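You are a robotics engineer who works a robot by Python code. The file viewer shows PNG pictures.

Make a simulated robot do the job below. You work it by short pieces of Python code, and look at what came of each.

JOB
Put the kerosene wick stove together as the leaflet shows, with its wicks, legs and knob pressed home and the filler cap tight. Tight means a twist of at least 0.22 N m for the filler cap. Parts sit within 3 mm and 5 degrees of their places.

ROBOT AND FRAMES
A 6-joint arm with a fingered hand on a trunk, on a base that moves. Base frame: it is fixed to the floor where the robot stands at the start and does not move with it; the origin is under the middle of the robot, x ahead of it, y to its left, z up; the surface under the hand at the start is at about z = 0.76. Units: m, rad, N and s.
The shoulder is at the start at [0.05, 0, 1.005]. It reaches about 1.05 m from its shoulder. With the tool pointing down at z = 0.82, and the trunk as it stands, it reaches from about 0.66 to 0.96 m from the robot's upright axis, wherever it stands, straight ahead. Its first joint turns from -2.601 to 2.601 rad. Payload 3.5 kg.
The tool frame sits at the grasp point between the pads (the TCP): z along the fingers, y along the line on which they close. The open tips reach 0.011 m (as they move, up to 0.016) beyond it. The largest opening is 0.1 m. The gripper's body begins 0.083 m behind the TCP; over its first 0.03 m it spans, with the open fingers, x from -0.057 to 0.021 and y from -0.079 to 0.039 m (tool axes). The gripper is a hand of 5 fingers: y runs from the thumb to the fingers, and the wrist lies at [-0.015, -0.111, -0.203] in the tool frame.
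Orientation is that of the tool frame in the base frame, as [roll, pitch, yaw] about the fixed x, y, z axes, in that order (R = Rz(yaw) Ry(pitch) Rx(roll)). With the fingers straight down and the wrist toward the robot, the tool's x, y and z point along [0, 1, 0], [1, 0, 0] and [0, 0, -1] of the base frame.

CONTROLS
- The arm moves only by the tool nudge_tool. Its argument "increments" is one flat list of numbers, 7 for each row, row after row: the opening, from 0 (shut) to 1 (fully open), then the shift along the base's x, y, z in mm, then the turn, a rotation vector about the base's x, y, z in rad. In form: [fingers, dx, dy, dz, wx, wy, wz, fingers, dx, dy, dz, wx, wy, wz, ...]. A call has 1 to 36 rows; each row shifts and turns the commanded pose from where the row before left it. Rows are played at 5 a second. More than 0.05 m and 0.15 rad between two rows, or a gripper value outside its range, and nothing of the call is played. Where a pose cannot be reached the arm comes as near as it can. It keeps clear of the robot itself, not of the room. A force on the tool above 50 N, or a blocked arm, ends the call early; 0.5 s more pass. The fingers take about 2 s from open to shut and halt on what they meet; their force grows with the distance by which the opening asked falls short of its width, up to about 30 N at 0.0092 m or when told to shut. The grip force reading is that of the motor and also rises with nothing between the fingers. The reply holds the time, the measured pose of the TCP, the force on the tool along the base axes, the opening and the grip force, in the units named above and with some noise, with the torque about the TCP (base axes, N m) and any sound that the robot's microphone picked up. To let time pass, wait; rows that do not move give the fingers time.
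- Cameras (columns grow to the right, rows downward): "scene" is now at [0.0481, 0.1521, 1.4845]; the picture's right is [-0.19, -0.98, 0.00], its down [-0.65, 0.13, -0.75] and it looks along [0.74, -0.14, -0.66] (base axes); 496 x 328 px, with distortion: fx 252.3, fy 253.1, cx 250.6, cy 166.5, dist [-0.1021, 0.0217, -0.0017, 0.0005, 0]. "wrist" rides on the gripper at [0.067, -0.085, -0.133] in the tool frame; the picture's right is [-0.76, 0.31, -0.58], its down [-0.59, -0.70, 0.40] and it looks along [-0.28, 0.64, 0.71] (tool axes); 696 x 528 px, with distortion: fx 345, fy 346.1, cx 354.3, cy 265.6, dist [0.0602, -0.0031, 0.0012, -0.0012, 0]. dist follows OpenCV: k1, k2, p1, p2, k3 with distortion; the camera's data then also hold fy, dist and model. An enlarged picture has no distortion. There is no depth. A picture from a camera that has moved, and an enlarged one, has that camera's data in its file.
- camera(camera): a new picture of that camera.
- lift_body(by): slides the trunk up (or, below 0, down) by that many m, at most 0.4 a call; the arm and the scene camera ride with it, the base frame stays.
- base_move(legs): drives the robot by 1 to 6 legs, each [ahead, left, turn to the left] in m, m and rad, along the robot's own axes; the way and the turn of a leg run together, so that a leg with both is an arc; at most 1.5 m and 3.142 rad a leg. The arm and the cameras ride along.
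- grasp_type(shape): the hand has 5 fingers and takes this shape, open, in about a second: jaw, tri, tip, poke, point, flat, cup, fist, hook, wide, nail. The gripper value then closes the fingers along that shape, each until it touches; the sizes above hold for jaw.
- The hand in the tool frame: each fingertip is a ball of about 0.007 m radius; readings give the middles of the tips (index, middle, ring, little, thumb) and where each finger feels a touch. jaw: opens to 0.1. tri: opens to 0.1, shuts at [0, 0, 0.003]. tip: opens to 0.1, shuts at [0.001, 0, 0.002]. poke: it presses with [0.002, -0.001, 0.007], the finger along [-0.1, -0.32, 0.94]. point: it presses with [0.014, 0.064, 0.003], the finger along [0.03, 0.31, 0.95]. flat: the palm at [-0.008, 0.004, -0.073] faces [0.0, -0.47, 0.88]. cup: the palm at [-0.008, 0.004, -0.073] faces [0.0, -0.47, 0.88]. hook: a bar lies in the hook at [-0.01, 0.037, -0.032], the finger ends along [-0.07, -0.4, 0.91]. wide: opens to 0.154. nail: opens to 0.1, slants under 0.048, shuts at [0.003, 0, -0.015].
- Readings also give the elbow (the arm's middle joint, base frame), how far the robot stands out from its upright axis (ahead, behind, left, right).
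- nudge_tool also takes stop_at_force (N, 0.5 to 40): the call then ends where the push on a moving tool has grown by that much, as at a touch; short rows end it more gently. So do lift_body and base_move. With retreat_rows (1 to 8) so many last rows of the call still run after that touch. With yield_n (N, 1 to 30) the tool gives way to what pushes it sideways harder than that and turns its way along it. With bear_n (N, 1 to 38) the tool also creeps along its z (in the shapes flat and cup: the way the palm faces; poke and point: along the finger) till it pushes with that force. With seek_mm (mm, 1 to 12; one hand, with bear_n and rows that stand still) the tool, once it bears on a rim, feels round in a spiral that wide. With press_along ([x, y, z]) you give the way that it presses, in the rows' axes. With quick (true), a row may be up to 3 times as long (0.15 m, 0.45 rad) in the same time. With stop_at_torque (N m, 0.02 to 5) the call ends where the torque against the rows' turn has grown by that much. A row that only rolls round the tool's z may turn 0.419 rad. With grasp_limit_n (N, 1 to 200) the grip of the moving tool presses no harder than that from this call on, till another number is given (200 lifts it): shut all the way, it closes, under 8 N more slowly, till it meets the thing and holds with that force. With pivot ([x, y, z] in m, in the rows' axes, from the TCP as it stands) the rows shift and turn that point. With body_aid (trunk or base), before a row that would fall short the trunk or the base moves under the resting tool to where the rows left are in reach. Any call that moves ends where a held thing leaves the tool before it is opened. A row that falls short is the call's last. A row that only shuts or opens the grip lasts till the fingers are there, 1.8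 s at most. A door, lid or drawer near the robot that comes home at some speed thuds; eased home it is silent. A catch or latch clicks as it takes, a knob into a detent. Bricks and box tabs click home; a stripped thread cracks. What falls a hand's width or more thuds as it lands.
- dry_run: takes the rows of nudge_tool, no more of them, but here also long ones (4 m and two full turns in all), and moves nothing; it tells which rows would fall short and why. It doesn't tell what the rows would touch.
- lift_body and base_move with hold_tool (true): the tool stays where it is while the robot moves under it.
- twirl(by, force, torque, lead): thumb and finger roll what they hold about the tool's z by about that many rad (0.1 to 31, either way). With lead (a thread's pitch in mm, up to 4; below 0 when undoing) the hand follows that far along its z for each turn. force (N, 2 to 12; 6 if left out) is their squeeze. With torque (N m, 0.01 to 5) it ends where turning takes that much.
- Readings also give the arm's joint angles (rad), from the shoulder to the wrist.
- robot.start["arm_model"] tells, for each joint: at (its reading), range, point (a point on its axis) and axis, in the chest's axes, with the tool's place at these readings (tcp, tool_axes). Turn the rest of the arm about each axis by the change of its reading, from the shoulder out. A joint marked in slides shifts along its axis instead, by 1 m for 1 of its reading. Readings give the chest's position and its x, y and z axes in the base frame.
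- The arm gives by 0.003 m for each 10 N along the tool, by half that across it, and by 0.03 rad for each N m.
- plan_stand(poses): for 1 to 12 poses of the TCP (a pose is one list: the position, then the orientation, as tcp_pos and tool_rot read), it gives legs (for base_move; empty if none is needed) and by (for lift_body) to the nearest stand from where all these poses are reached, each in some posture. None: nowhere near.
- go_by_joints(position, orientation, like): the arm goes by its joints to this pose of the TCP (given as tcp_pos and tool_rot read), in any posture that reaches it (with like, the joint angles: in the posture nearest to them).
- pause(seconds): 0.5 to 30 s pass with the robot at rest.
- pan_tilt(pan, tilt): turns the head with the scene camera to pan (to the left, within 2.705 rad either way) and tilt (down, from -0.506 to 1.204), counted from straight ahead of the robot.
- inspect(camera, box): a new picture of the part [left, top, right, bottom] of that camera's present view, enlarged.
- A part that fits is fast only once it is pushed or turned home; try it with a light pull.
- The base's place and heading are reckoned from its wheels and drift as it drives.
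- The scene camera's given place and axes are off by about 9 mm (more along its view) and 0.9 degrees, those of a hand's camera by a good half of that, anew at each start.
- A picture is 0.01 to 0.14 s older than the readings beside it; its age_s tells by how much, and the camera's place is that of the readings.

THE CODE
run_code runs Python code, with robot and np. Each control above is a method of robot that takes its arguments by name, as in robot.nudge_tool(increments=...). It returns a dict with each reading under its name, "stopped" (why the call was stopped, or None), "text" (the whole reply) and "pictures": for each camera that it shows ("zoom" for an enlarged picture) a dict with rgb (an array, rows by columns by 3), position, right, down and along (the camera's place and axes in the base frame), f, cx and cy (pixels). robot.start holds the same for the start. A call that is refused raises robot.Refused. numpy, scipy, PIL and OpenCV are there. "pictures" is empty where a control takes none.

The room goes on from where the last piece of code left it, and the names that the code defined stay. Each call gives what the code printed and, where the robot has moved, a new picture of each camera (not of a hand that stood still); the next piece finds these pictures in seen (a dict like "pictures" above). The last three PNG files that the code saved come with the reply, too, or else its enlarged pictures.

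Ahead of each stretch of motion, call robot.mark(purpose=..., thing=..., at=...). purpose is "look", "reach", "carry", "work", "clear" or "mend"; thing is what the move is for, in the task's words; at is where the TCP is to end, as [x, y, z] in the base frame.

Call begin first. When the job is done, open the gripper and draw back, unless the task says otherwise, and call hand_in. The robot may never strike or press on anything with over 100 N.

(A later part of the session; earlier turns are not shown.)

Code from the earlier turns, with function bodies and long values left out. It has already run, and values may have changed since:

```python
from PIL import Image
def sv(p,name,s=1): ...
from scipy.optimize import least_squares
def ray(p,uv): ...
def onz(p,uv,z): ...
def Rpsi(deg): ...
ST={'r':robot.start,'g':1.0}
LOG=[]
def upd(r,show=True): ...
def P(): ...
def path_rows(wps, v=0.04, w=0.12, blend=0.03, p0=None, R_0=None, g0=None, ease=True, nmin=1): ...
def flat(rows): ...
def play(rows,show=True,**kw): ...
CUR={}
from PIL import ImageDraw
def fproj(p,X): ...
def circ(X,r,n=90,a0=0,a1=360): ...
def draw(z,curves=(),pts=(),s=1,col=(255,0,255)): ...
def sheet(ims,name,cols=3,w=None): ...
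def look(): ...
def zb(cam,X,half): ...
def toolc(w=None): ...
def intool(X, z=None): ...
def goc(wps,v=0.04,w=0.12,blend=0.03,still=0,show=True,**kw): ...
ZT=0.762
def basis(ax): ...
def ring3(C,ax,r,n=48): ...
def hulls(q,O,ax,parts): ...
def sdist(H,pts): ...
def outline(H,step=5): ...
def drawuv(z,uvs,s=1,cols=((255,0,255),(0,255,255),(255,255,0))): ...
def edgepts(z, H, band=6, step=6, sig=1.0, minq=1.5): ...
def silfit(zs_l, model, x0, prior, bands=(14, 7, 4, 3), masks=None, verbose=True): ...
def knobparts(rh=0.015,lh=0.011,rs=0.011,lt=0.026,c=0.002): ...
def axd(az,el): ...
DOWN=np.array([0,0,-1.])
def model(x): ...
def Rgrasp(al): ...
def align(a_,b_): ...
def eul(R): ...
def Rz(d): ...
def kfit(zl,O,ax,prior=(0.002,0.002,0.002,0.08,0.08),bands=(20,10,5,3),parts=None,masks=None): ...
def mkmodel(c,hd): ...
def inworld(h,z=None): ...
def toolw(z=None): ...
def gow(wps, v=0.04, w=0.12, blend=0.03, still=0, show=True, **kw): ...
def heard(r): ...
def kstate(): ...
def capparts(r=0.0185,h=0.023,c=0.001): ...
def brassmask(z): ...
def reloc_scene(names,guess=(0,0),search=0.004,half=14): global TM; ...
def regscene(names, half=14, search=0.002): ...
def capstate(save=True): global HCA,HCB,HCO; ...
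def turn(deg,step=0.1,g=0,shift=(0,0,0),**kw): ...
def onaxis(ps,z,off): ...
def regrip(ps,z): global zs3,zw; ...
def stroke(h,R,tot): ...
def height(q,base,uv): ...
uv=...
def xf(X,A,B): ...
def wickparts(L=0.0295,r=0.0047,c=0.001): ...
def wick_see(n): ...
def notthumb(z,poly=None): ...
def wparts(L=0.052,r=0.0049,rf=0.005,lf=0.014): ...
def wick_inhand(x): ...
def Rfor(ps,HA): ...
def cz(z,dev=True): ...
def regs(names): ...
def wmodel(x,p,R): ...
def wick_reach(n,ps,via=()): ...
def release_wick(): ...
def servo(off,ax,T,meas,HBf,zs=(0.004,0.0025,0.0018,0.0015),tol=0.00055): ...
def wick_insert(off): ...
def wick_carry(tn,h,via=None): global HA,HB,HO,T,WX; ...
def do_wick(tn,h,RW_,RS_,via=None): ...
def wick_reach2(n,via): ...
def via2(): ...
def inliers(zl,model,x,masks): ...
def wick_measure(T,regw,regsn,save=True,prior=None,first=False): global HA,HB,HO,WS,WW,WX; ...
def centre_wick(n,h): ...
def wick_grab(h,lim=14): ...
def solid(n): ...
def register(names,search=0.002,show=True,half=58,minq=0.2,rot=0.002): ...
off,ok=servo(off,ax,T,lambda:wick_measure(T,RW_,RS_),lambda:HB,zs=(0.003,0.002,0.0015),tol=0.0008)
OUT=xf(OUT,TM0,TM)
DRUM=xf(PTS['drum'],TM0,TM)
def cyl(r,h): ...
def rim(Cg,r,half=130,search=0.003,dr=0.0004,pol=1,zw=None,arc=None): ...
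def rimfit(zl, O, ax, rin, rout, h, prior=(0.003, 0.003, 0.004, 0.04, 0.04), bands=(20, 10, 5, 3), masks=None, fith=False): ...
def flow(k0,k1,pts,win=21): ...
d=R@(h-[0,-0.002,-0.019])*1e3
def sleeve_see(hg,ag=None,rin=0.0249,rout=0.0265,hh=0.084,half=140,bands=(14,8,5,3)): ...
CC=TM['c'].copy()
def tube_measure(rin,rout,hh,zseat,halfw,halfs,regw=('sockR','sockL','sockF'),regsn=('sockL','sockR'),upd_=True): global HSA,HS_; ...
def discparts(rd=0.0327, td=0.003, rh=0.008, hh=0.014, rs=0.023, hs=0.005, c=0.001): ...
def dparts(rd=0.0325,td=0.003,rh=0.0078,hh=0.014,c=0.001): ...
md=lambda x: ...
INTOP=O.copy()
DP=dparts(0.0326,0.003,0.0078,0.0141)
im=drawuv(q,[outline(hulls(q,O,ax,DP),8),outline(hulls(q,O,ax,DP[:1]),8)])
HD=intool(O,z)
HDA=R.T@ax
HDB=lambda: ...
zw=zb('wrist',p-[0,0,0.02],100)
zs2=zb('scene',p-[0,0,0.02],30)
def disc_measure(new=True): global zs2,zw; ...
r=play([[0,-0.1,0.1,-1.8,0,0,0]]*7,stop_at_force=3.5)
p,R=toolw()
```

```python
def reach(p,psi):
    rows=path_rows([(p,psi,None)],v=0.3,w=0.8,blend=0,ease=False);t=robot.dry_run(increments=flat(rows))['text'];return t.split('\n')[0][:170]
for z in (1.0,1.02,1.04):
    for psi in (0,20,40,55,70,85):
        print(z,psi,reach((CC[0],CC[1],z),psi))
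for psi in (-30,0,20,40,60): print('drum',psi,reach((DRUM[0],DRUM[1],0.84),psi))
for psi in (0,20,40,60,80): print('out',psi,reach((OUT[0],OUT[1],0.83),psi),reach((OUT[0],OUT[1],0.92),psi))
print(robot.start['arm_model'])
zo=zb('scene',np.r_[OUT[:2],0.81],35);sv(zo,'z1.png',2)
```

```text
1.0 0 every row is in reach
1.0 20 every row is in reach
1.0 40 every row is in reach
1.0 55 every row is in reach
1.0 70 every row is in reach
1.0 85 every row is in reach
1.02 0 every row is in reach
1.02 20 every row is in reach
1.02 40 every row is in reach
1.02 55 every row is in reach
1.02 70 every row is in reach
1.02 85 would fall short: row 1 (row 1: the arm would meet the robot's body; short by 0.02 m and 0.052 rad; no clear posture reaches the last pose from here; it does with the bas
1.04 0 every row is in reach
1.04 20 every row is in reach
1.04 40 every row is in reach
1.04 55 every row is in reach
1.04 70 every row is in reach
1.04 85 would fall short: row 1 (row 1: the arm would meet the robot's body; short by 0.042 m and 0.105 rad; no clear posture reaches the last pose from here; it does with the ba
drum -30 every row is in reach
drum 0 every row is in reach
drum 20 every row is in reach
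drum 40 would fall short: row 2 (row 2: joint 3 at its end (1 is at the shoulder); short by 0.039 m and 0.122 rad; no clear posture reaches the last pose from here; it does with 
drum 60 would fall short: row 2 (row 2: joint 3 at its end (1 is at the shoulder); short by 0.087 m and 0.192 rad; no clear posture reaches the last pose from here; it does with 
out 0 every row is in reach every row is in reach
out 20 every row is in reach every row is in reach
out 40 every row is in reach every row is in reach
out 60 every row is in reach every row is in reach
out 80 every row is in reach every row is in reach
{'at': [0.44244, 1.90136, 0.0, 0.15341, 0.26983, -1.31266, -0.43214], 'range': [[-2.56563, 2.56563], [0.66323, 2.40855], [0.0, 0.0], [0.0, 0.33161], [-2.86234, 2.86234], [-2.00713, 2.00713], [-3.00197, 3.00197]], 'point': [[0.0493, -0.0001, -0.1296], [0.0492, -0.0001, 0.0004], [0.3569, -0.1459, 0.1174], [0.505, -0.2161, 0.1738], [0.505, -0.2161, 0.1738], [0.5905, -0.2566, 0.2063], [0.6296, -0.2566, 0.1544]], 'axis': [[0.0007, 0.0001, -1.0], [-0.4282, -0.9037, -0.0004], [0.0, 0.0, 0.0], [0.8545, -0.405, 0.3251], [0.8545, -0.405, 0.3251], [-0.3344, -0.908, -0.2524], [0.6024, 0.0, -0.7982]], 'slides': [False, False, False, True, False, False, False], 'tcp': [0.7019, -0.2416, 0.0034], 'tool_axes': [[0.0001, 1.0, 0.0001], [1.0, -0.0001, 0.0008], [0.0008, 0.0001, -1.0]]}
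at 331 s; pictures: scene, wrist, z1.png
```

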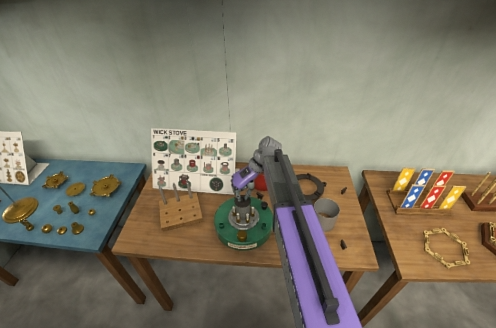

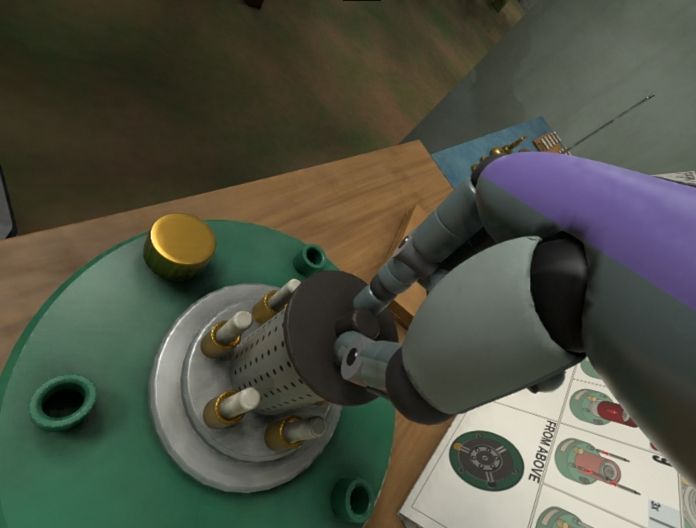

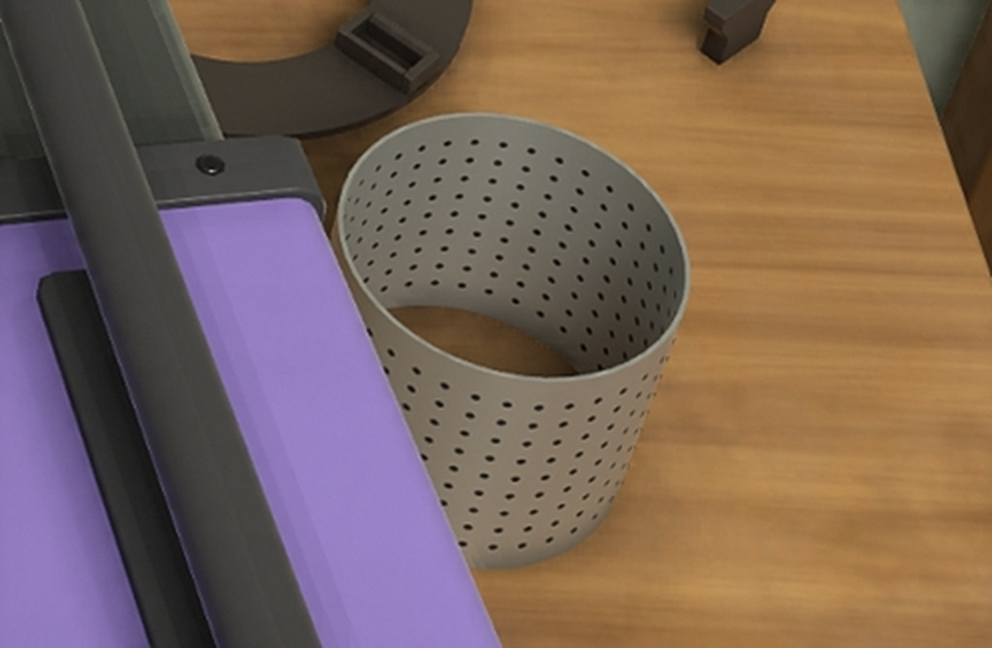

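```python
p=P()
robot.mark(purpose='clear',thing='flame spreader disc',at=[float(p[0]),float(p[1]),0.97])
r=play([[0.3,0,0,0,0,0,0],[0.42,0,0,5,0,0,0],[0.5,0,0,14,0,0,0]])
PS=42;C0=np.array([OUT[0],OUT[1],0.885])-Rpsi(PS)@np.array([-0.003,0,0])
robot.mark(purpose='reach',thing='outer sleeve',at=[float(C0[0]),float(C0[1]),0.83])
r=goc([((p[0],p[1]-0.02,0.975),96,0.6),((0.74,-0.19,0.95),65,0.9),(C0,PS,1.0)],v=0.042,w=0.13,blend=0.04)
r=upd(robot.grasp_type(shape='wide'));ST['g']=1.0
print(r['fingertips'])
V=look();sv(CUR['wrist'],'z1.png')
zt=zb('scene',CC+[0,0,0.03],40);sv(zt,'z2.png',2)
```

```text
t 333.4 p [0.7688 0.0381 0.9549] tilt/psi [ 0.4  -0.89 99.88] F [0.4, 0.6, -0.5] T [0.0, -0.04, 0.01] gap 0.0527 gf 0.2 STOP: None
t 336.7 p [ 0.7191 -0.3095  0.8846] tilt/psi [ 0.23  0.09 42.07] F [0.6, 0.5, -0.1] T [0.01, 0.0, 0.0] gap 0.0999 gf 0.0 STOP: None
   cam-based [ 0.7186 -0.3088  0.8853] [ 0.3   0.04 42.17] err mm [-0.1 -0.5  0.3]
t 337.6 p [ 0.7191 -0.3094  0.8846] tilt/psi [ 0.23  0.09 42.07] F [0.2, -0.3, 0.6] T [-0.03, 0.0, -0.02] gap 0.1523 gf 0.0 STOP: None
[[0.0055, 0.0826, -0.0189], [-0.0105, 0.0808, -0.0142], [-0.0277, 0.0799, -0.0175], [-0.0484, 0.0684, -0.0336], [-0.0011, -0.0848, -0.0132]]
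view 96 cam in tool [  65.8  -85.3 -133.7]
at 338 s; pictures: scene, wrist, z1.png, z2.png
```

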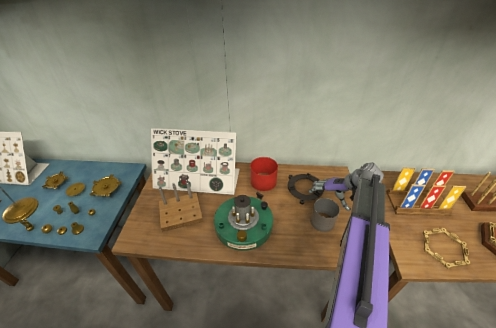

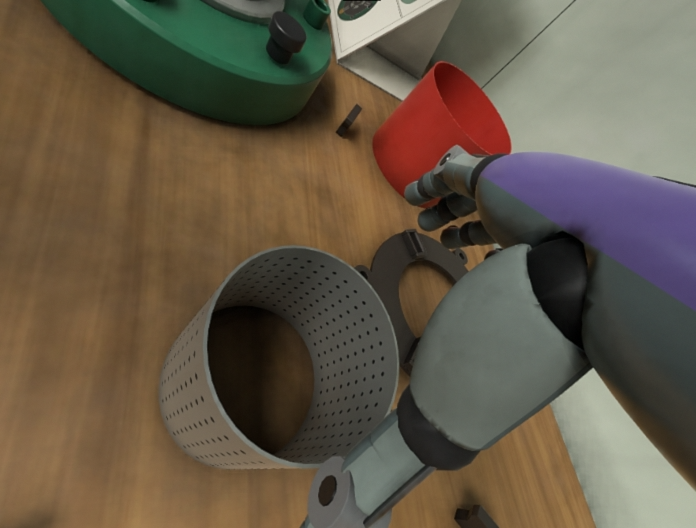

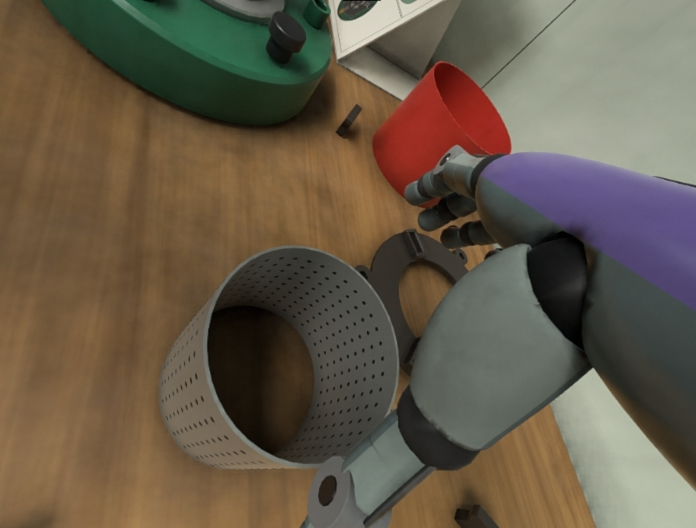

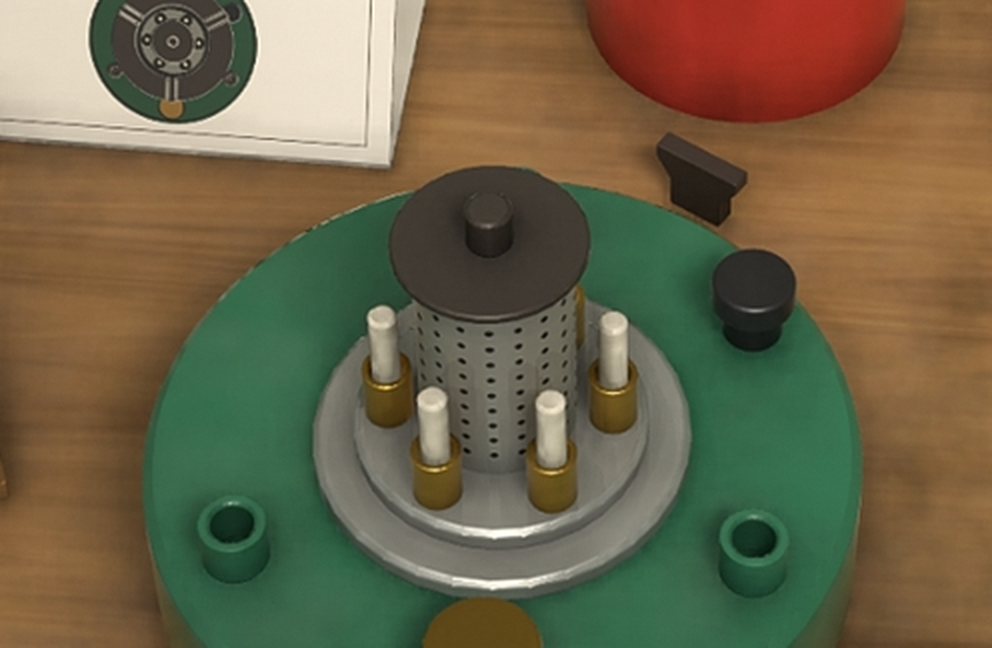

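```python
regs(['sockL','sockR'])
zw=zb('wrist',np.r_[OUT[:2],0.82],165);zs2=zb('scene',np.r_[OUT[:2],0.81],30)
# disc check
O,ax,ims=kfit([zt],INTOP+[0,0,0.0171],DOWN,prior=(0.002,0.002,0.0003,0.01,0.01),bands=(6,4,3),parts=DP);print('disc',(O-INTOP)*1e3,ax)
O1,ax1,ims=rimfit([zw,zs2],np.r_[OUT[:2],0.855],DOWN,0.0515,0.0533,0.093,prior=(0.004,0.004,0.004,0.005,0.005),bands=(14,8,5,3),fith=True)
print(O1,ax1)
O2,ax2,ims2=rimfit([zw],O1,DOWN,0.0515,0.0533,0.093,prior=(0.004,0.004,0.004,0.005,0.005),bands=(8,5,3),fith=True)
print('wrist only',O2,ax2,intool(O2,zw))
sheet([ims2[0],ims[1].resize((800,523))],'z1.png')
DZW=zb('wrist',np.r_[DRUM[:2],0.82],110);DZS=zb('scene',np.r_[DRUM[:2],0.82],30)
RZW=zb('wrist',np.array([0.942,-0.31,0.77]),110);RZS=zb('scene',np.array([0.942,-0.31,0.77]),30)
S1W=zb('wrist',np.array([0.90,-0.07,0.78]),58);S1S=zb('scene',np.array([0.90,-0.07,0.78]),41)
sheet([Image.fromarray(z['rgb']) for z in (DZW,RZW,S1W,DZS,RZS,S1S)],'z2.png')
```

```text
scene reg [ 0.06 -0.06 -0.  ] spread [0.11 0.18 0.  ] 2
n [48] med res 0.26
disc [ 1.5742  1.2413 17.1104] [ 0.007 -0.001 -1.   ]
n [(97, 48), (88, 62)] inl 167 h 0.0844
[ 0.7188 -0.3101  0.8514] [ 0.0005 -0.001  -1.    ]
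n [(106, 45)] inl 91 h 0.0936
wrist only [ 0.7195 -0.3102  0.8513] [-0.0125  0.0014 -0.9999] [-0.0018 -0.0002  0.034 ]
at 338 s; pictures: z1.png
```

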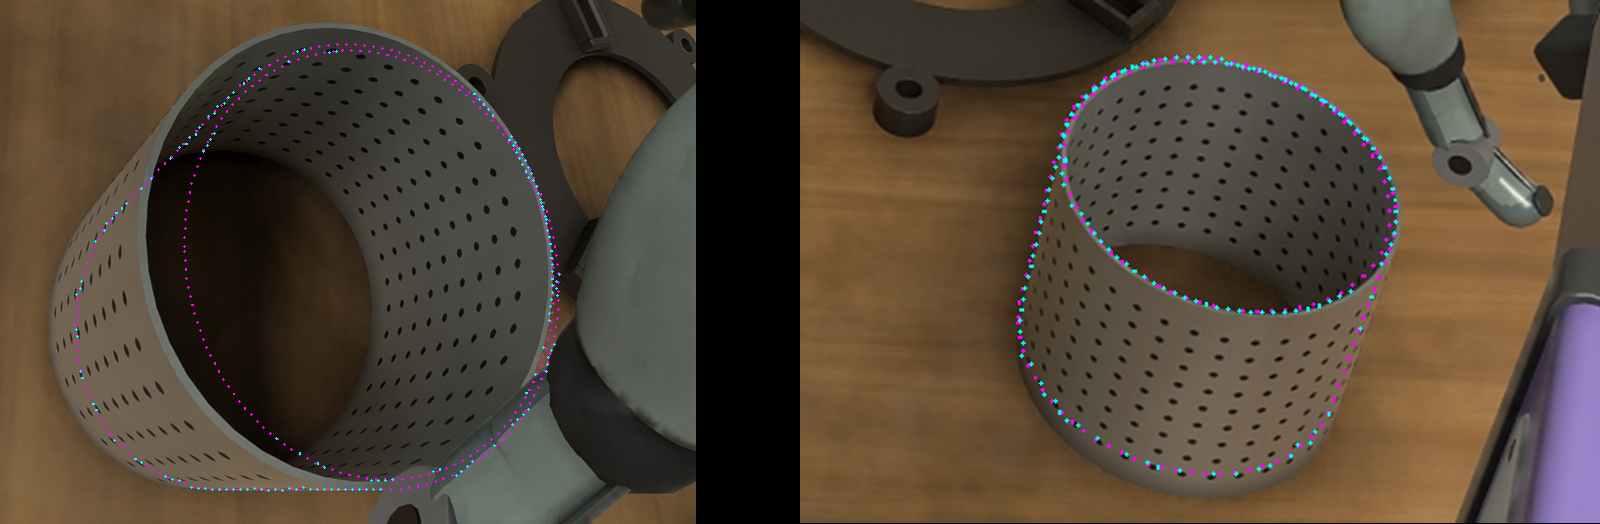

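```python
qw=cz(zw);qs=cz(zs2)
pw=np.array([(325,23),(230,55),(165,125),(138,225),(150,320),(200,415),(440,55),(510,135),(553,255)],float)
ps=np.array([(400,58),(597,215),(263,150),(470,318),(520,98),(345,275)],float)*496/800
def cdist(q,C,r,uv):
    X=np.array([onz(q,u,C[2]) for u in uv]);return np.linalg.norm(X[:,:2]-C[:2],axis=1)-r
m=least_squares(lambda x:np.r_[cdist(qw,x[:3],x[3],pw),0.5*cdist(qs,x[:3],x[3],ps)]*1e3,[0.72,-0.31,0.855,0.053]);print(m.x,m.fun.round(1))
for zt_ in (0.85,0.855,0.86):
    for q,pp in ((qw,pw),(qs,ps)):
        m2=least_squares(lambda x:cdist(q,np.r_[x[:2],zt_],x[2],pp)*1e3,[0.72,-0.31,0.053]);print(zt_,m2.x,m2.fun.round(1))
C=m.x[:3]
sheet([drawuv(q,[outline(hulls(q,C,DOWN,cyl(m.x[3],C[2]-ZT)),8),fproj(q,circ(C,m.x[3]))]) for q in (qw,qs)],'z1.png')
sheet([Image.fromarray(z['rgb']) for z in (DZW,RZW,S1W,DZS,RZS,S1S)],'z3.png')
```

```text
[ 0.7099 -0.3068  0.861   0.0524] [-0.1 -0.6 -0.1  0.2  0.4  0.7  1.1 -0.9 -0.   0.8 -1.1  0.8 -0.3 -0.4 -1. ]
0.85 [ 0.7169 -0.3063  0.0565] [ 0.1 -0.6 -0.2 -0.1  0.1  0.4  1.3 -0.9 -0.1]
0.85 [ 0.7195 -0.312   0.0528] [ 0.5 -0.2  0.4  1.3 -0.5 -1.4]
0.855 [ 0.7136 -0.3067  0.0547] [ 0.1 -0.6 -0.1 -0.1  0.1  0.4  1.3 -0.9 -0.1]
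0.855 [ 0.7159 -0.3093  0.0524] [ 0.5 -0.2  0.4  1.3 -0.5 -1.4]
0.86 [ 0.7104 -0.307   0.0529] [ 0.1 -0.6 -0.1 -0.1  0.1  0.4  1.3 -0.8 -0.1]
0.86 [ 0.7123 -0.3066  0.0521] [ 0.5 -0.2  0.4  1.3 -0.5 -1.4]
at 338 s; pictures: z1.png
```

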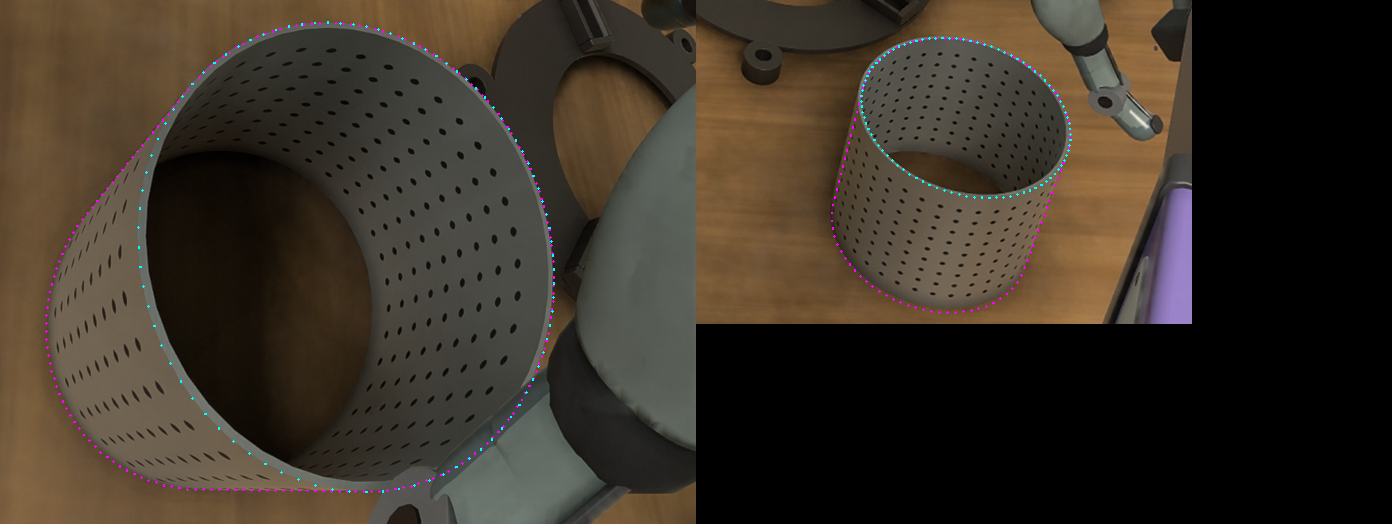

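```python
for ro in (0.0520,0.0526,0.0533):
    O1,ax1,ims=rimfit([zw,zs2],np.array([0.711,-0.307,0.8595]),DOWN,ro-0.0016,ro,0.0965,prior=(0.003,0.003,0.003,0.003,0.003),bands=(5,4,3),fith=True);print(ro,O1,ax1)
    O2,ax2,ims2=rimfit([zw],O1,DOWN,ro-0.0016,ro,0.0965,prior=(0.003,0.003,0.003,0.003,0.003),bands=(5,4,3),fith=True);print('  wrist',O2,ax2,intool(O2,zw))
    if ro==0.0526: sheet([ims2[0].resize((1044,786)),ims[1].resize((800,523))],'z1.png');OO=O2
```

```text
n [(174, 88), (103, 61)] inl 287 h 0.0971
0.052 [ 0.7113 -0.3066  0.8596] [-0.0008 -0.0123 -0.9999]
n [(139, 84)] inl 171 h 0.0962
  wrist [ 0.7113 -0.3067  0.8595] [ 0.0075  0.0006 -1.    ] [ 0.0064 -0.0039  0.0259]
n [(199, 184), (100, 54)] inl 450 h 0.0952
0.0526 [ 0.71   -0.3064  0.8603] [ 0.0021 -0.0017 -1.    ]
n [(197, 186)] inl 366 h 0.0953
  wrist [ 0.71   -0.3064  0.8603] [ 0.0019 -0.0022 -1.    ] [ 0.0075 -0.0047  0.025 ]
n [(198, 184), (109, 45)] inl 461 h 0.0936
0.0533 [ 0.7113 -0.3062  0.8585] [-0.0006 -0.0027 -1.    ]
n [(199, 186)] inl 369 h 0.0964
  wrist [ 0.7113 -0.3062  0.8583] [ 0.0015 -0.0023 -1.    ] [ 0.0067 -0.0037  0.027 ]
at 338 s; pictures: none, as the robot has not moved
```

```python
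p,R=toolc();zh=zb('scene',p+[0,0,0.03],41);q=cz(zh)
tips=np.array(ST['r']['fingertips']);
draw(q,pts=[p+R@t for t in tips]+[p],s=2.4).save('z1.png')
print(q['position'],R.T@(q['position']-p))
sheet([Image.fromarray(z['rgb']) for z in (DZW,RZW,S1W,DZS,RZS,S1S)],'z4.png')
```

```text
[0.1271 0.1391 1.6746] [ 0.7334 -0.1377 -0.7853]
at 338 s; pictures: z1.png
```

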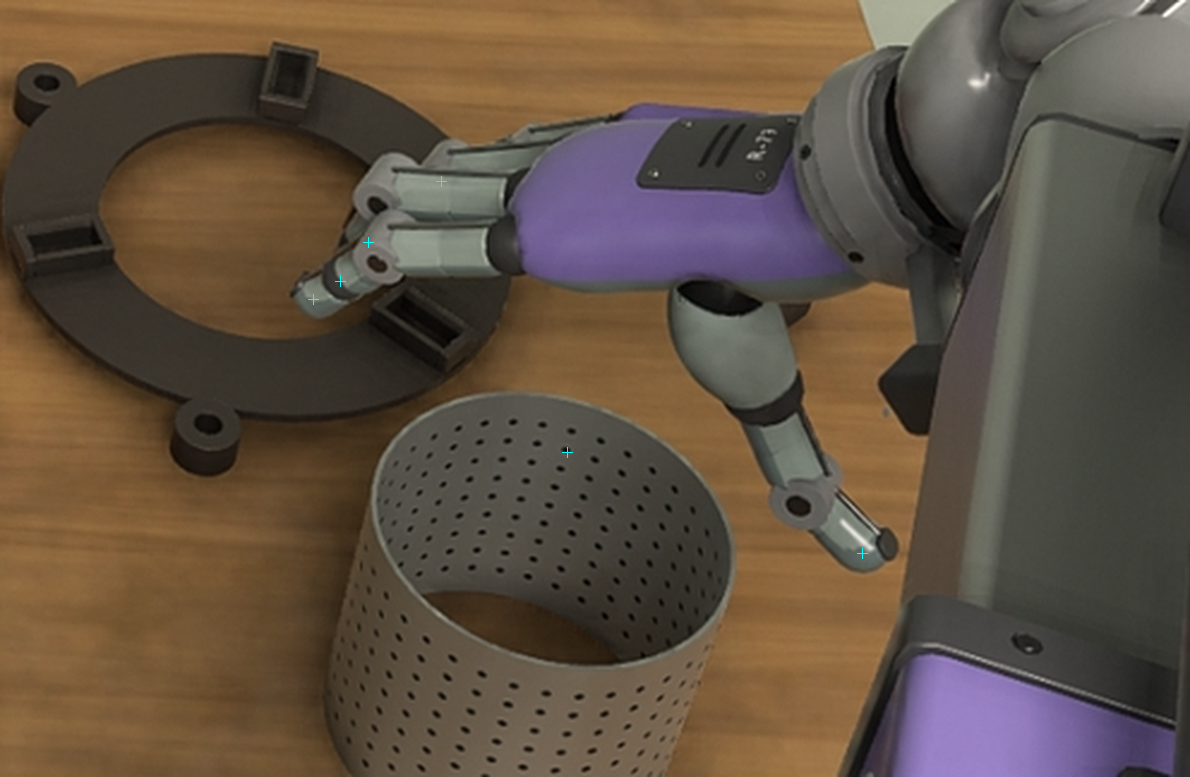

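```python
def onx(uv,x):
    o,d=ray(q,np.array(uv)/2.4);o=R.T@(o-p);d=R.T@d;return ((o+d*(x-o[0])/d[0])*1e3).round(0)
print('thumb tip',onx((862,553),-0.001),'IP',onx((798,505),0.011),'MCP',onx((765,410),0.005),'base',onx((715,295),0.0))
print('index tip',onx((313,299),0.0055),'DIP',onx((338,275),0.008),'PIP',onx((378,263),0.017),'MCP',onx((505,245),0.008))
for k in range(len(LOG)):
    r=LOG[k]
    if r.get('shape') in('jaw','tri') and r['finger_gap']>0.04 and k%1==0: print(k,r['shape'],r['finger_gap'],r['grasp_force'],r['fingertips'][0],r['fingertips'][4],r['touch'] if 'touch' in r else '')
sv(CUR['wrist'],'z5.png',0.3)
```

```text
thumb tip [ -1. -85. -13.] IP [ 11. -66. -32.] MCP [  5. -48. -55.] base [  0. -25. -83.]
index tip [  5.  83. -19.] DIP [  8.  76. -35.] PIP [ 17.  63. -56.] MCP [  8.  31. -75.]
0 tri 0.1 0.0 [0.0088, 0.0549, -0.0004] [0.0003, -0.0575, 0.0029] 
1 tri 0.0642 0.1 [0.0095, 0.0371, 0.0041] [0.0006, -0.0373, 0.002] 
2 tri 0.0421 0.0 [0.0086, 0.027, 0.0032] [-0.0005, -0.0272, 0.0018] 
3 tri 0.0447 0.0 [0.0071, 0.0289, 0.0042] [-0.0005, -0.0293, 0.0036] 
4 tri 0.0447 0.1 [0.0071, 0.0289, 0.0042] [-0.0005, -0.0293, 0.0036] 
5 tri 0.0447 0.1 [0.0071, 0.0289, 0.0042] [-0.0005, -0.0293, 0.0036] 
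14 tri 0.0513 0.0 [0.0092, 0.0324, 0.004] [0.0005, -0.0321, 0.003] 
15 tri 0.0513 0.0 [0.0092, 0.0324, 0.004] [0.0005, -0.0321, 0.003] 
33 tri 0.0962 0.1 [0.0077, 0.0557, 0.0001] [-0.0009, -0.0573, 0.0026] 
34 tri 0.0574 0.1 [0.0096, 0.0337, 0.0043] [0.0005, -0.0365, 0.0025] 
35 tri 0.0524 0.0 [0.0091, 0.0332, 0.0044] [0.0, -0.0334, 0.0033] 
44 tri 0.0509 0.1 [0.0091, 0.0319, 0.004] [-0.0004, -0.0335, 0.0033] 
45 tri 0.051 0.1 [0.0091, 0.0319, 0.004] [-0.0004, -0.0335, 0.0033] 
49 tri 0.0522 0.1 [0.0083, 0.0318, 0.004] [-0.0007, -0.0334, 0.003] 
50 tri 0.0522 0.0 [0.0083, 0.0318, 0.004] [-0.0007, -0.0334, 0.003] 
54 tri 0.0522 0.0 [0.0089, 0.0321, 0.0045] [0.0002, -0.0326, 0.0029] 
55 tri 0.0522 0.0 [0.0089, 0.0321, 0.0045] [0.0002, -0.0326, 0.0029] 
59 tri 0.0523 0.0 [0.0086, 0.032, 0.0038] [-0.0001, -0.0325, 0.0022] 
60 tri 0.0523 0.1 [0.0086, 0.032, 0.0038] [-0.0003, -0.034, 0.0035] 
67 tri 0.0509 0.0 [0.0089, 0.031, 0.0043] [-0.0011, -0.0328, 0.0032] 
68 tri 0.0509 0.1 [0.0089, 0.031, 0.0043] [-0.0011, -0.0328, 0.0032] 
69 tri 0.0509 0.0 [0.0089, 0.031, 0.0043] [-0.0011, -0.0328, 0.0032] 
126 tri 0.0981 0.0 [0.0092, 0.0554, 0.0001] [0.0004, -0.0577, 0.0034] 
127 tri 0.0677 0.0 [0.0087, 0.0384, 0.0046] [0.0001, -0.0381, 0.003] 
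128 tri 0.048 9.4 [0.0093, 0.0292, 0.004] [-0.0001, -0.0345, 0.0029] [[0.0067, 0.0252, 0.0042], [-0.0069, 0.0255, 0.003], None, None, [0.0005, -0.0286, 0.0036]]
129 tri 0.0479 8.7 [0.0093, 0.0292, 0.004] [-0.0001, -0.0345, 0.0029] [[0.0069, 0.025, 0.0025], [-0.0073, 0.0245, 0.0022], None, None, [0.0006, -0.0292, 0.0028]]
130 tri 0.0479 9.0 [0.0093, 0.0292, 0.004] [-0.0001, -0.0345, 0.0029] [[0.0071, 0.0259, 0.0032], [-0.0062, 0.0244, 0.003], None, None, [0.0005, -0.0283, 0.0029]]
131 tri 0.0479 9.5 [0.0093, 0.0292, 0.004] [-0.0001, -0.0345, 0.0029] [[0.0072, 0.0246, 0.0032], [-0.0069, 0.0259, 0.0037], None, None, [-0.0001, -0.0297, 0.003]]
132 tri 0.066 0.0 [0.009, 0.0397, 0.0037] [-0.0003, -0.0407, 0.0028] 
133 tri 0.0659 0.1 [0.009, 0.0397, 0.0037] [-0.0003, -0.0407, 0.0028] 
134 tri 0.0466 16.2 [0.0093, 0.0298, 0.0043] [-0.0005, -0.0346, 0.0035] [[0.008, 0.0247, 0.0044], [-0.0073, 0.0261, 0.0042], None, None, [0.0004, -0.0286, 0.0029]]
135 tri 0.0466 16.0 [0.0093, 0.0298, 0.0043] [-0.0005, -0.0346, 0.0035] [[0.0081, 0.0245, 0.0041], [-0.0072, 0.0259, 0.0042], None, None, [0.0005, -0.0283, 0.0032]]
136 tri 0.0466 16.3 [0.0081, 0.0293, 0.0034] [-0.0005, -0.0346, 0.0035] [[0.0069, 0.0245, 0.004], [-0.0077, 0.0252, 0.0041], None, None, [-0.0005, -0.029, 0.0035]]
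137 tri 0.0466 15.9 [0.0081, 0.0293, 0.0034] [-0.0005, -0.0346, 0.0035] [[0.0072, 0.0253, 0.0035], [-0.008, 0.0262, 0.0032], None, None, [0.0005, -0.0282, 0.0028]]
138 tri 0.0466 15.7 [0.0081, 0.0293, 0.0034] [-0.0005, -0.0346, 0.0035] [[0.0072, 0.0254, 0.0041], [-0.0085, 0.0263, 0.0037], None, None, [0.0, -0.0288, 0.0028]]
139 tri 0.0706 0.1 [0.0078, 0.0425, 0.0035] [-0.0002, -0.0428, 0.0031] 
140 tri 0.1001 0.1 [0.0088, 0.055, 0.0012] [-0.0003, -0.0591, 0.0033]
at 338 s; pictures: z5.png
```

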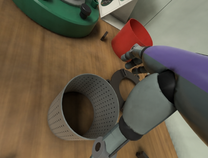

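```python
p,R=toolw();OT=np.array([0.7106,-0.3063,0.8595]);RW=Rpsi(42)
T=OT-RW@np.array([-0.003,0.004,-0.016]);print(T)
robot.mark(purpose='reach',thing='outer sleeve',at=[float(x) for x in T])
r=gow([(T+[0,0,0.025],RW,1.0),(T,RW,0.95)],v=0.018,blend=0.01,still=0)
V=look();p,R=toolw();print('sleeve top in tool',(R.T@(OT-p)*1e3).round(1),r['fingertips'])
r=play([[0,0,0,0,0,0,0]]*5,grasp_limit_n=16);print(r['fingertips'],r['touch'])
V=look();zw=zb('wrist',OT-[0,0,0.03],220);zs2=zb('scene',OT-[0,0,0.01],41)
sheet([Image.fromarray(zw['rgb']),Image.fromarray(zs2['rgb']).resize((992,648))],'z1.png')
```

```text
[ 0.7056 -0.3067  0.8435]
t 339.2 p [ 0.7059 -0.3066  0.8436] tilt/psi [-0.34  0.26 41.66] F [-0.2, -0.2, -1.0] T [0.01, 0.03, -0.01] gap 0.1454 gf 0.1 STOP: None
view 97 cam in tool [  66.5  -85.6 -132.2]
sleeve top in tool [ -3.9   4.2 -16.6] [[0.006, 0.0788, -0.0165], [-0.0114, 0.0802, -0.0128], [-0.0278, 0.0808, -0.0168], [-0.0458, 0.0728, -0.0384], [-0.001, -0.081, -0.0121]]
t 342.1 p [ 0.705  -0.3064  0.8441] tilt/psi [-0.46  0.44 41.49] F [-0.2, -0.6, 2.7] T [-0.09, 0.08, -0.05] gap 0.1087 gf 16.5 STOP: None
[[0.0061, 0.0599, -0.0038], [-0.0109, 0.06, 0.0019], [-0.0282, 0.0601, -0.0013], [-0.0441, 0.0529, -0.0205], [0.0011, -0.0587, 0.0015]] [[0.0061, 0.053, -0.0134], [-0.0095, 0.0543, -0.0142], [-0.027, 0.0501, -0.0136], None, [-0.0014, -0.0529, 0.0017]]
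view 98 cam in tool [  64.2  -84.6 -132.7]
at 342 s; pictures: scene, wrist, z1.png
```

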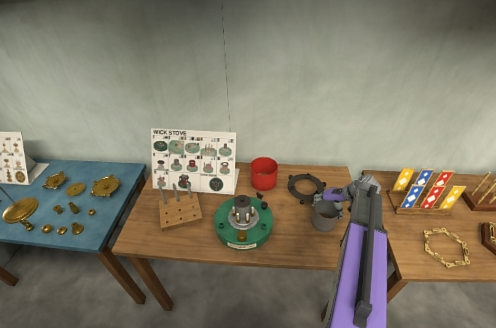

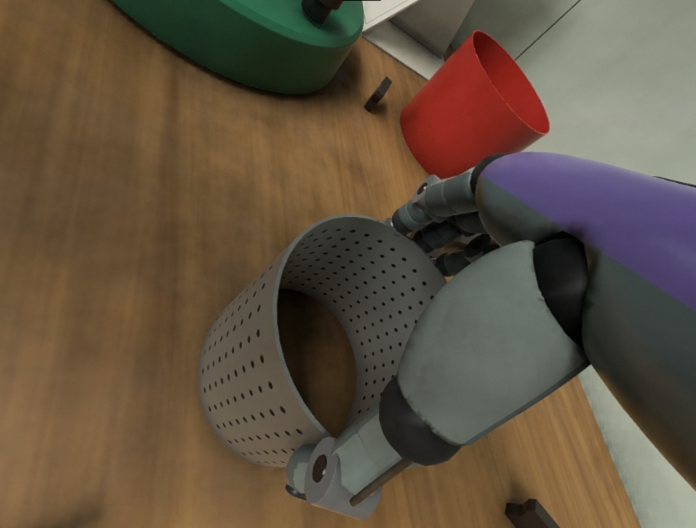

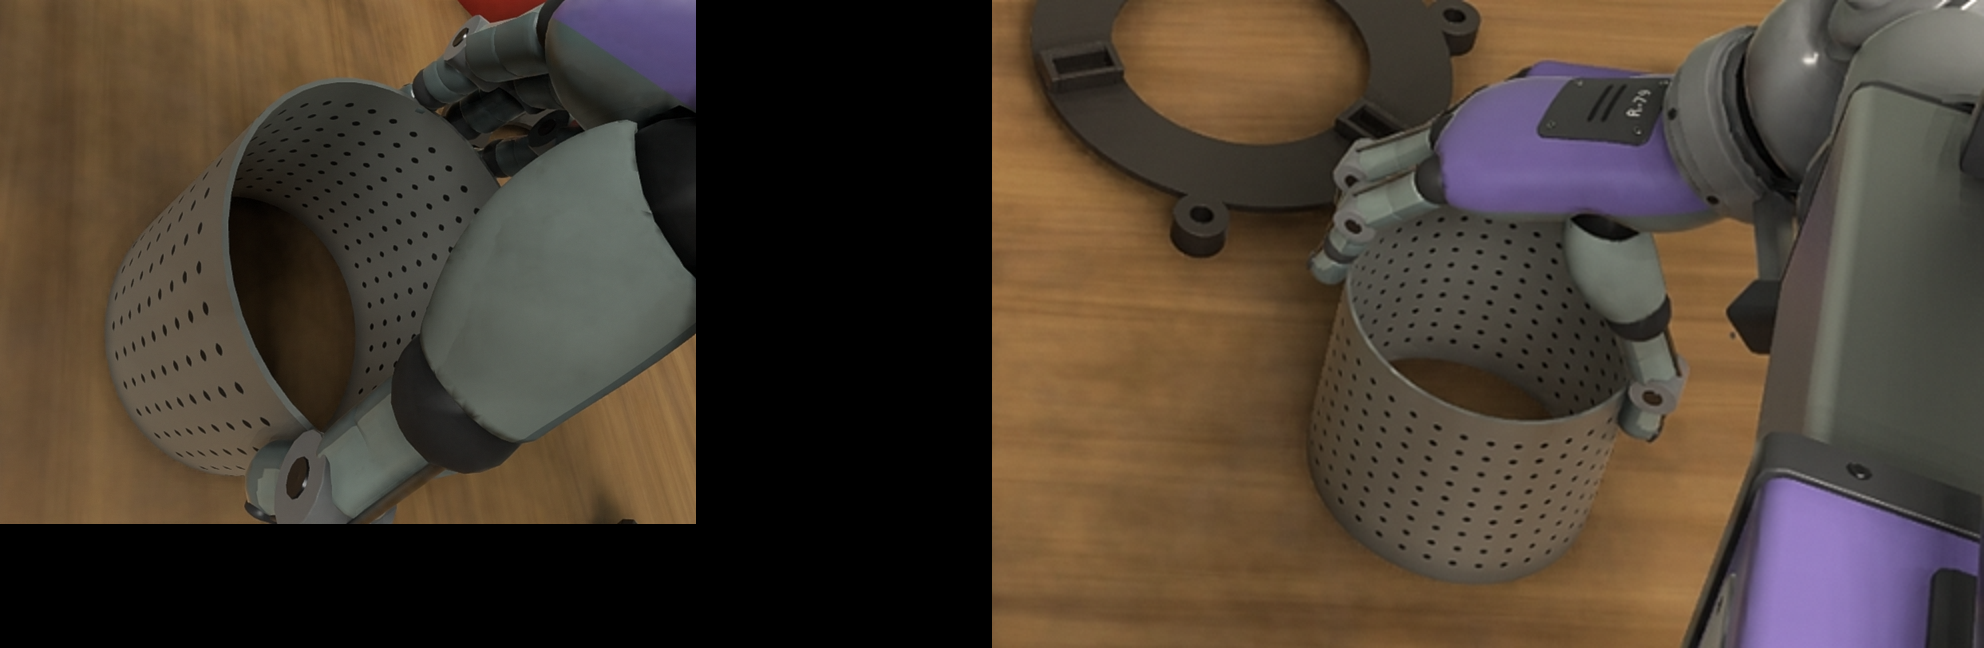

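```python
RI,RO,HO=0.0513,0.0530,0.096
def thumbmask(q):
    def f(e):
        im=q['rgb'];return np.ones(len(e),bool)
    return f
def inhand_tube(rin,rout,hh,half,O0,ax0,bands=(6,4,3),prior=(0.002,0.002,0.002,0.02,0.02),hs=41):
    global zw,zs2
    p,R=toolw();c=O0+ax0*hh*0.35;zw=zb('wrist',c,half);zs2=zb('scene',c,hs)
    O,ax,ims=rimfit([zw],O0,ax0,rin,rout,hh,prior=prior,bands=bands)
    q=cz(zs2);im=drawuv(q,[outline(hulls(q,O,ax,cyl(rout,hh)),6),fproj(q,ring3(O,ax,rout))],s=2)
    sheet([ims[0],im],'z1.png');print('in hand',intool(O,zw)*1e3,R.T@ax,'world',O,ax);return intool(O,zw),R.T@ax
HS_,HSA=inhand_tube(RI,RO,HO,200,OT,DOWN,bands=(10,6,4,3))
robot.mark(purpose='carry',thing='outer sleeve',at=[float(CC[0]),float(CC[1]),0.91])
r=play([[0,0,0,3,0,0,0],[0,0,0,5,0,0,0],[0]*7,[0]*7]);print(r['fingertips'],r['touch'])
V=look();p,R=toolw();HS_,HSA=inhand_tube(RI,RO,HO,200,p+R@HS_,R@HSA,bands=(10,6,4,3))
```

```text
n [(102, 73)] inl 151 h 0.096
in hand [ -4.1678   2.8518 -11.5866] [0.     0.0261 0.9997] world [ 0.711  -0.3079  0.8554] [ 0.0194  0.007  -0.9998]
t 343.1 p [ 0.7057 -0.3066  0.8495] tilt/psi [-0.29  0.26 41.66] F [0.1, 0.3, -1.2] T [-0.01, 0.0, -0.04] gap 0.108 gf 15.9 STOP: None
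[[0.0061, 0.0599, -0.0038], [-0.0109, 0.06, 0.0019], [-0.0283, 0.0586, -0.0009], [-0.0441, 0.0529, -0.0205], [0.0011, -0.0579, 0.002]] [[0.0063, 0.0525, -0.0142], [-0.0088, 0.0541, -0.0145], [-0.0276, 0.0505, -0.0128], None, [-0.0006, -0.0534, 0.002]]
view 99 cam in tool [  64.8  -84.8 -133.9]
n [(93, 29)] inl 80 h 0.096
in hand [ -5.6876   1.6235 -11.8086] [0.0057 0.0276 0.9996] world [ 0.7116 -0.3102  0.8625] [ 0.0192  0.0149 -0.9997]
at 343 s; pictures: scene, wrist, z1.png
```

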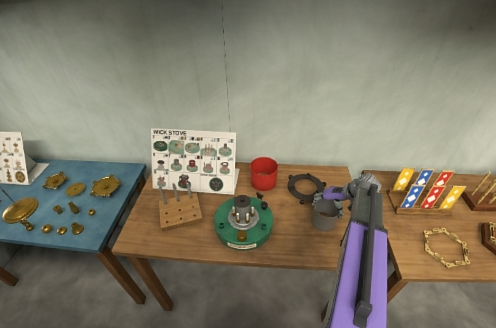

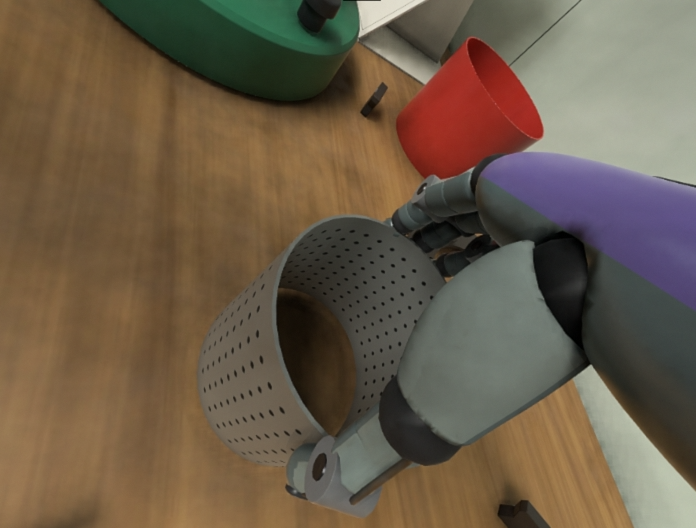

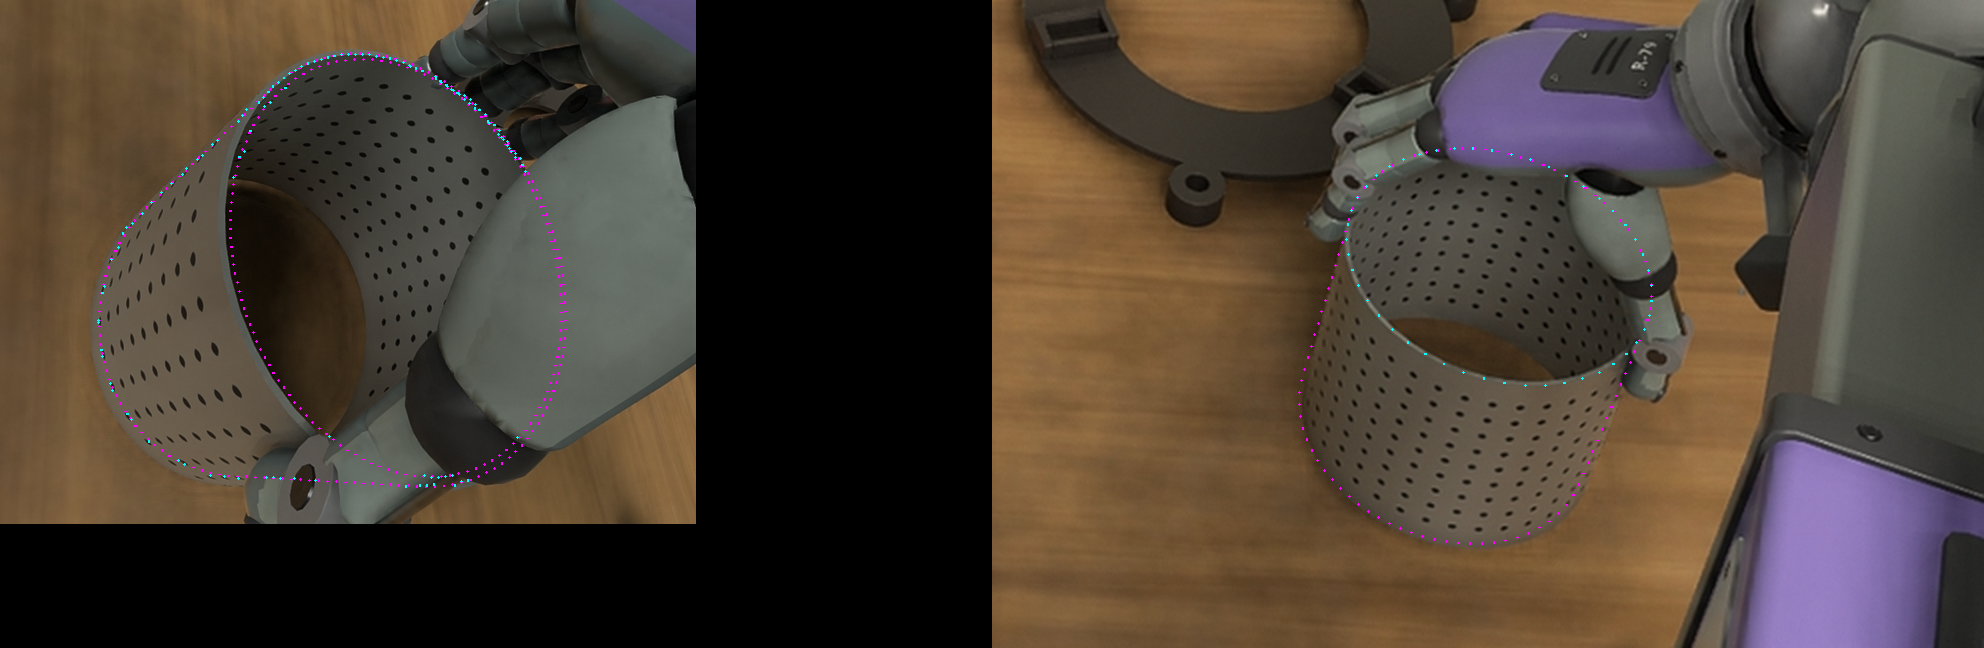

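```python
import cv2
from scipy import ndimage as ndi
def blobs(q,sg=7,thr=0.62,amin=3,amax=250):
    L=q['rgb'].astype(float).sum(2)+15;B=ndi.grey_closing(L,size=(2*sg+1,2*sg+1));D=L/B;lab,n=ndi.label(D<thr);out=[]
    for k,s in enumerate(ndi.find_objects(lab)):
        m=lab[s]==k+1
        if amin<=m.sum()<=amax and max(m.shape)<2*sg+10:
            s2=tuple(slice(max(a.start-1,0),a.stop+1) for a in s);m=ndi.binary_dilation(lab[s2]==k+1);w=np.clip(0.95-D[s2],0,1)*m
            yy,xx=np.mgrid[s2];out.append(((w*xx).sum()/w.sum(),(w*yy).sum()/w.sum()))
    return np.array(out).reshape(-1,2)
def oncyl(q,uv,O,A,rout,rin,hh):
    # A: columns e1,e2,axis(down). returns phi,h,outer flag
    out=[]
    for u in uv:
        o,d=ray(q,u);o=A.T@(o-O);d=A.T@d;res=(np.nan,np.nan,0,0)
        for r_,sg in ((rout,-1),(rin,1)):
            a=d[:2]@d[:2];b=o[:2]@d[:2];c=o[:2]@o[:2]-r_*r_;D=b*b-a*c
            if D<0: continue
            X=o+d*(-b+sg*np.sqrt(D))/a
            if 0<X[2]<hh: res=(np.arctan2(X[1],X[0]),X[2],sg<0,np.sqrt(D/a)/r_);break
            if sg<0 and X[2]>=hh: break
        out.append(res)
    return np.array(out)
p,R=toolw();q=cz(zw);uv=blobs(q,9)
O=p+R@np.array([-0.004,0.002,-0.014]);A=R
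ph=oncyl(q,uv,O,A,RO,RI,HO);ok=~np.isnan(ph[:,0])
im=Image.new('RGB',(1100,330),'white');d=ImageDraw.Draw(im)
for a,h,o_,g in ph[ok]:
    u=(np.degrees(a)+180)*3;v=h*3000;d.ellipse([u-2,v-2,u+2,v+2],fill='red' if o_ else 'blue')
im.save('z1.png');drawuv(q,[uv]).save('z2.png')
```

```text
Traceback (most recent call last):
  File "code136", line 24, in <module>
    p,R=toolw();q=cz(zw);uv=blobs(q,9)
                            ~~~~~^^^^^
  File "code136", line 9, in blobs
    yy,xx=np.mgrid[s2];out.append(((w*xx).sum()/w.sum(),(w*yy).sum()/w.sum()))
                                    ~^~~
ValueError: operands could not be broadcast together with shapes (21,25) (21,26)
at 343 s; pictures: none, as the robot has not moved
```

```python
def blobs(q,sg=7,thr=0.62,amin=3,amax=250):
    L=q['rgb'].astype(float).sum(2)+15;B=ndi.grey_closing(L,size=(2*sg+1,2*sg+1));D=L/B;lab,n=ndi.label(D<thr);out=[]
    for k,s in enumerate(ndi.find_objects(lab)):
        m=lab[s]==k+1
        if any(a.start<1 or a.stop>=n_-1 for a,n_ in zip(s,L.shape)): continue
        if amin<=m.sum()<=amax and max(m.shape)<2*sg+10:
            s2=tuple(slice(a.start-1,a.stop+1) for a in s);m=ndi.binary_dilation(lab[s2]==k+1);w=np.clip(0.95-D[s2],0,1)*m
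            yy,xx=np.mgrid[s2];out.append(((w*xx).sum()/w.sum(),(w*yy).sum()/w.sum()))
    return np.array(out).reshape(-1,2)
p,R=toolw();q=cz(zw);uv=blobs(q,9)
O=p+R@np.array([-0.004,0.002,-0.014]);A=R
ph=oncyl(q,uv,O,A,RO,RI,HO);ok=~np.isnan(ph[:,0])
im=Image.new('RGB',(1100,330),'white');d=ImageDraw.Draw(im)
for a,h,o_,g in ph[ok]:
    u=(np.degrees(a)+180)*3;v=h*3000;d.ellipse([u-2,v-2,u+2,v+2],fill='red' if o_ else 'blue')
im.save('z1.png');drawuv(q,[uv]).save('z2.png')
```

```text
at 343 s; pictures: z1.png, z2.png
```

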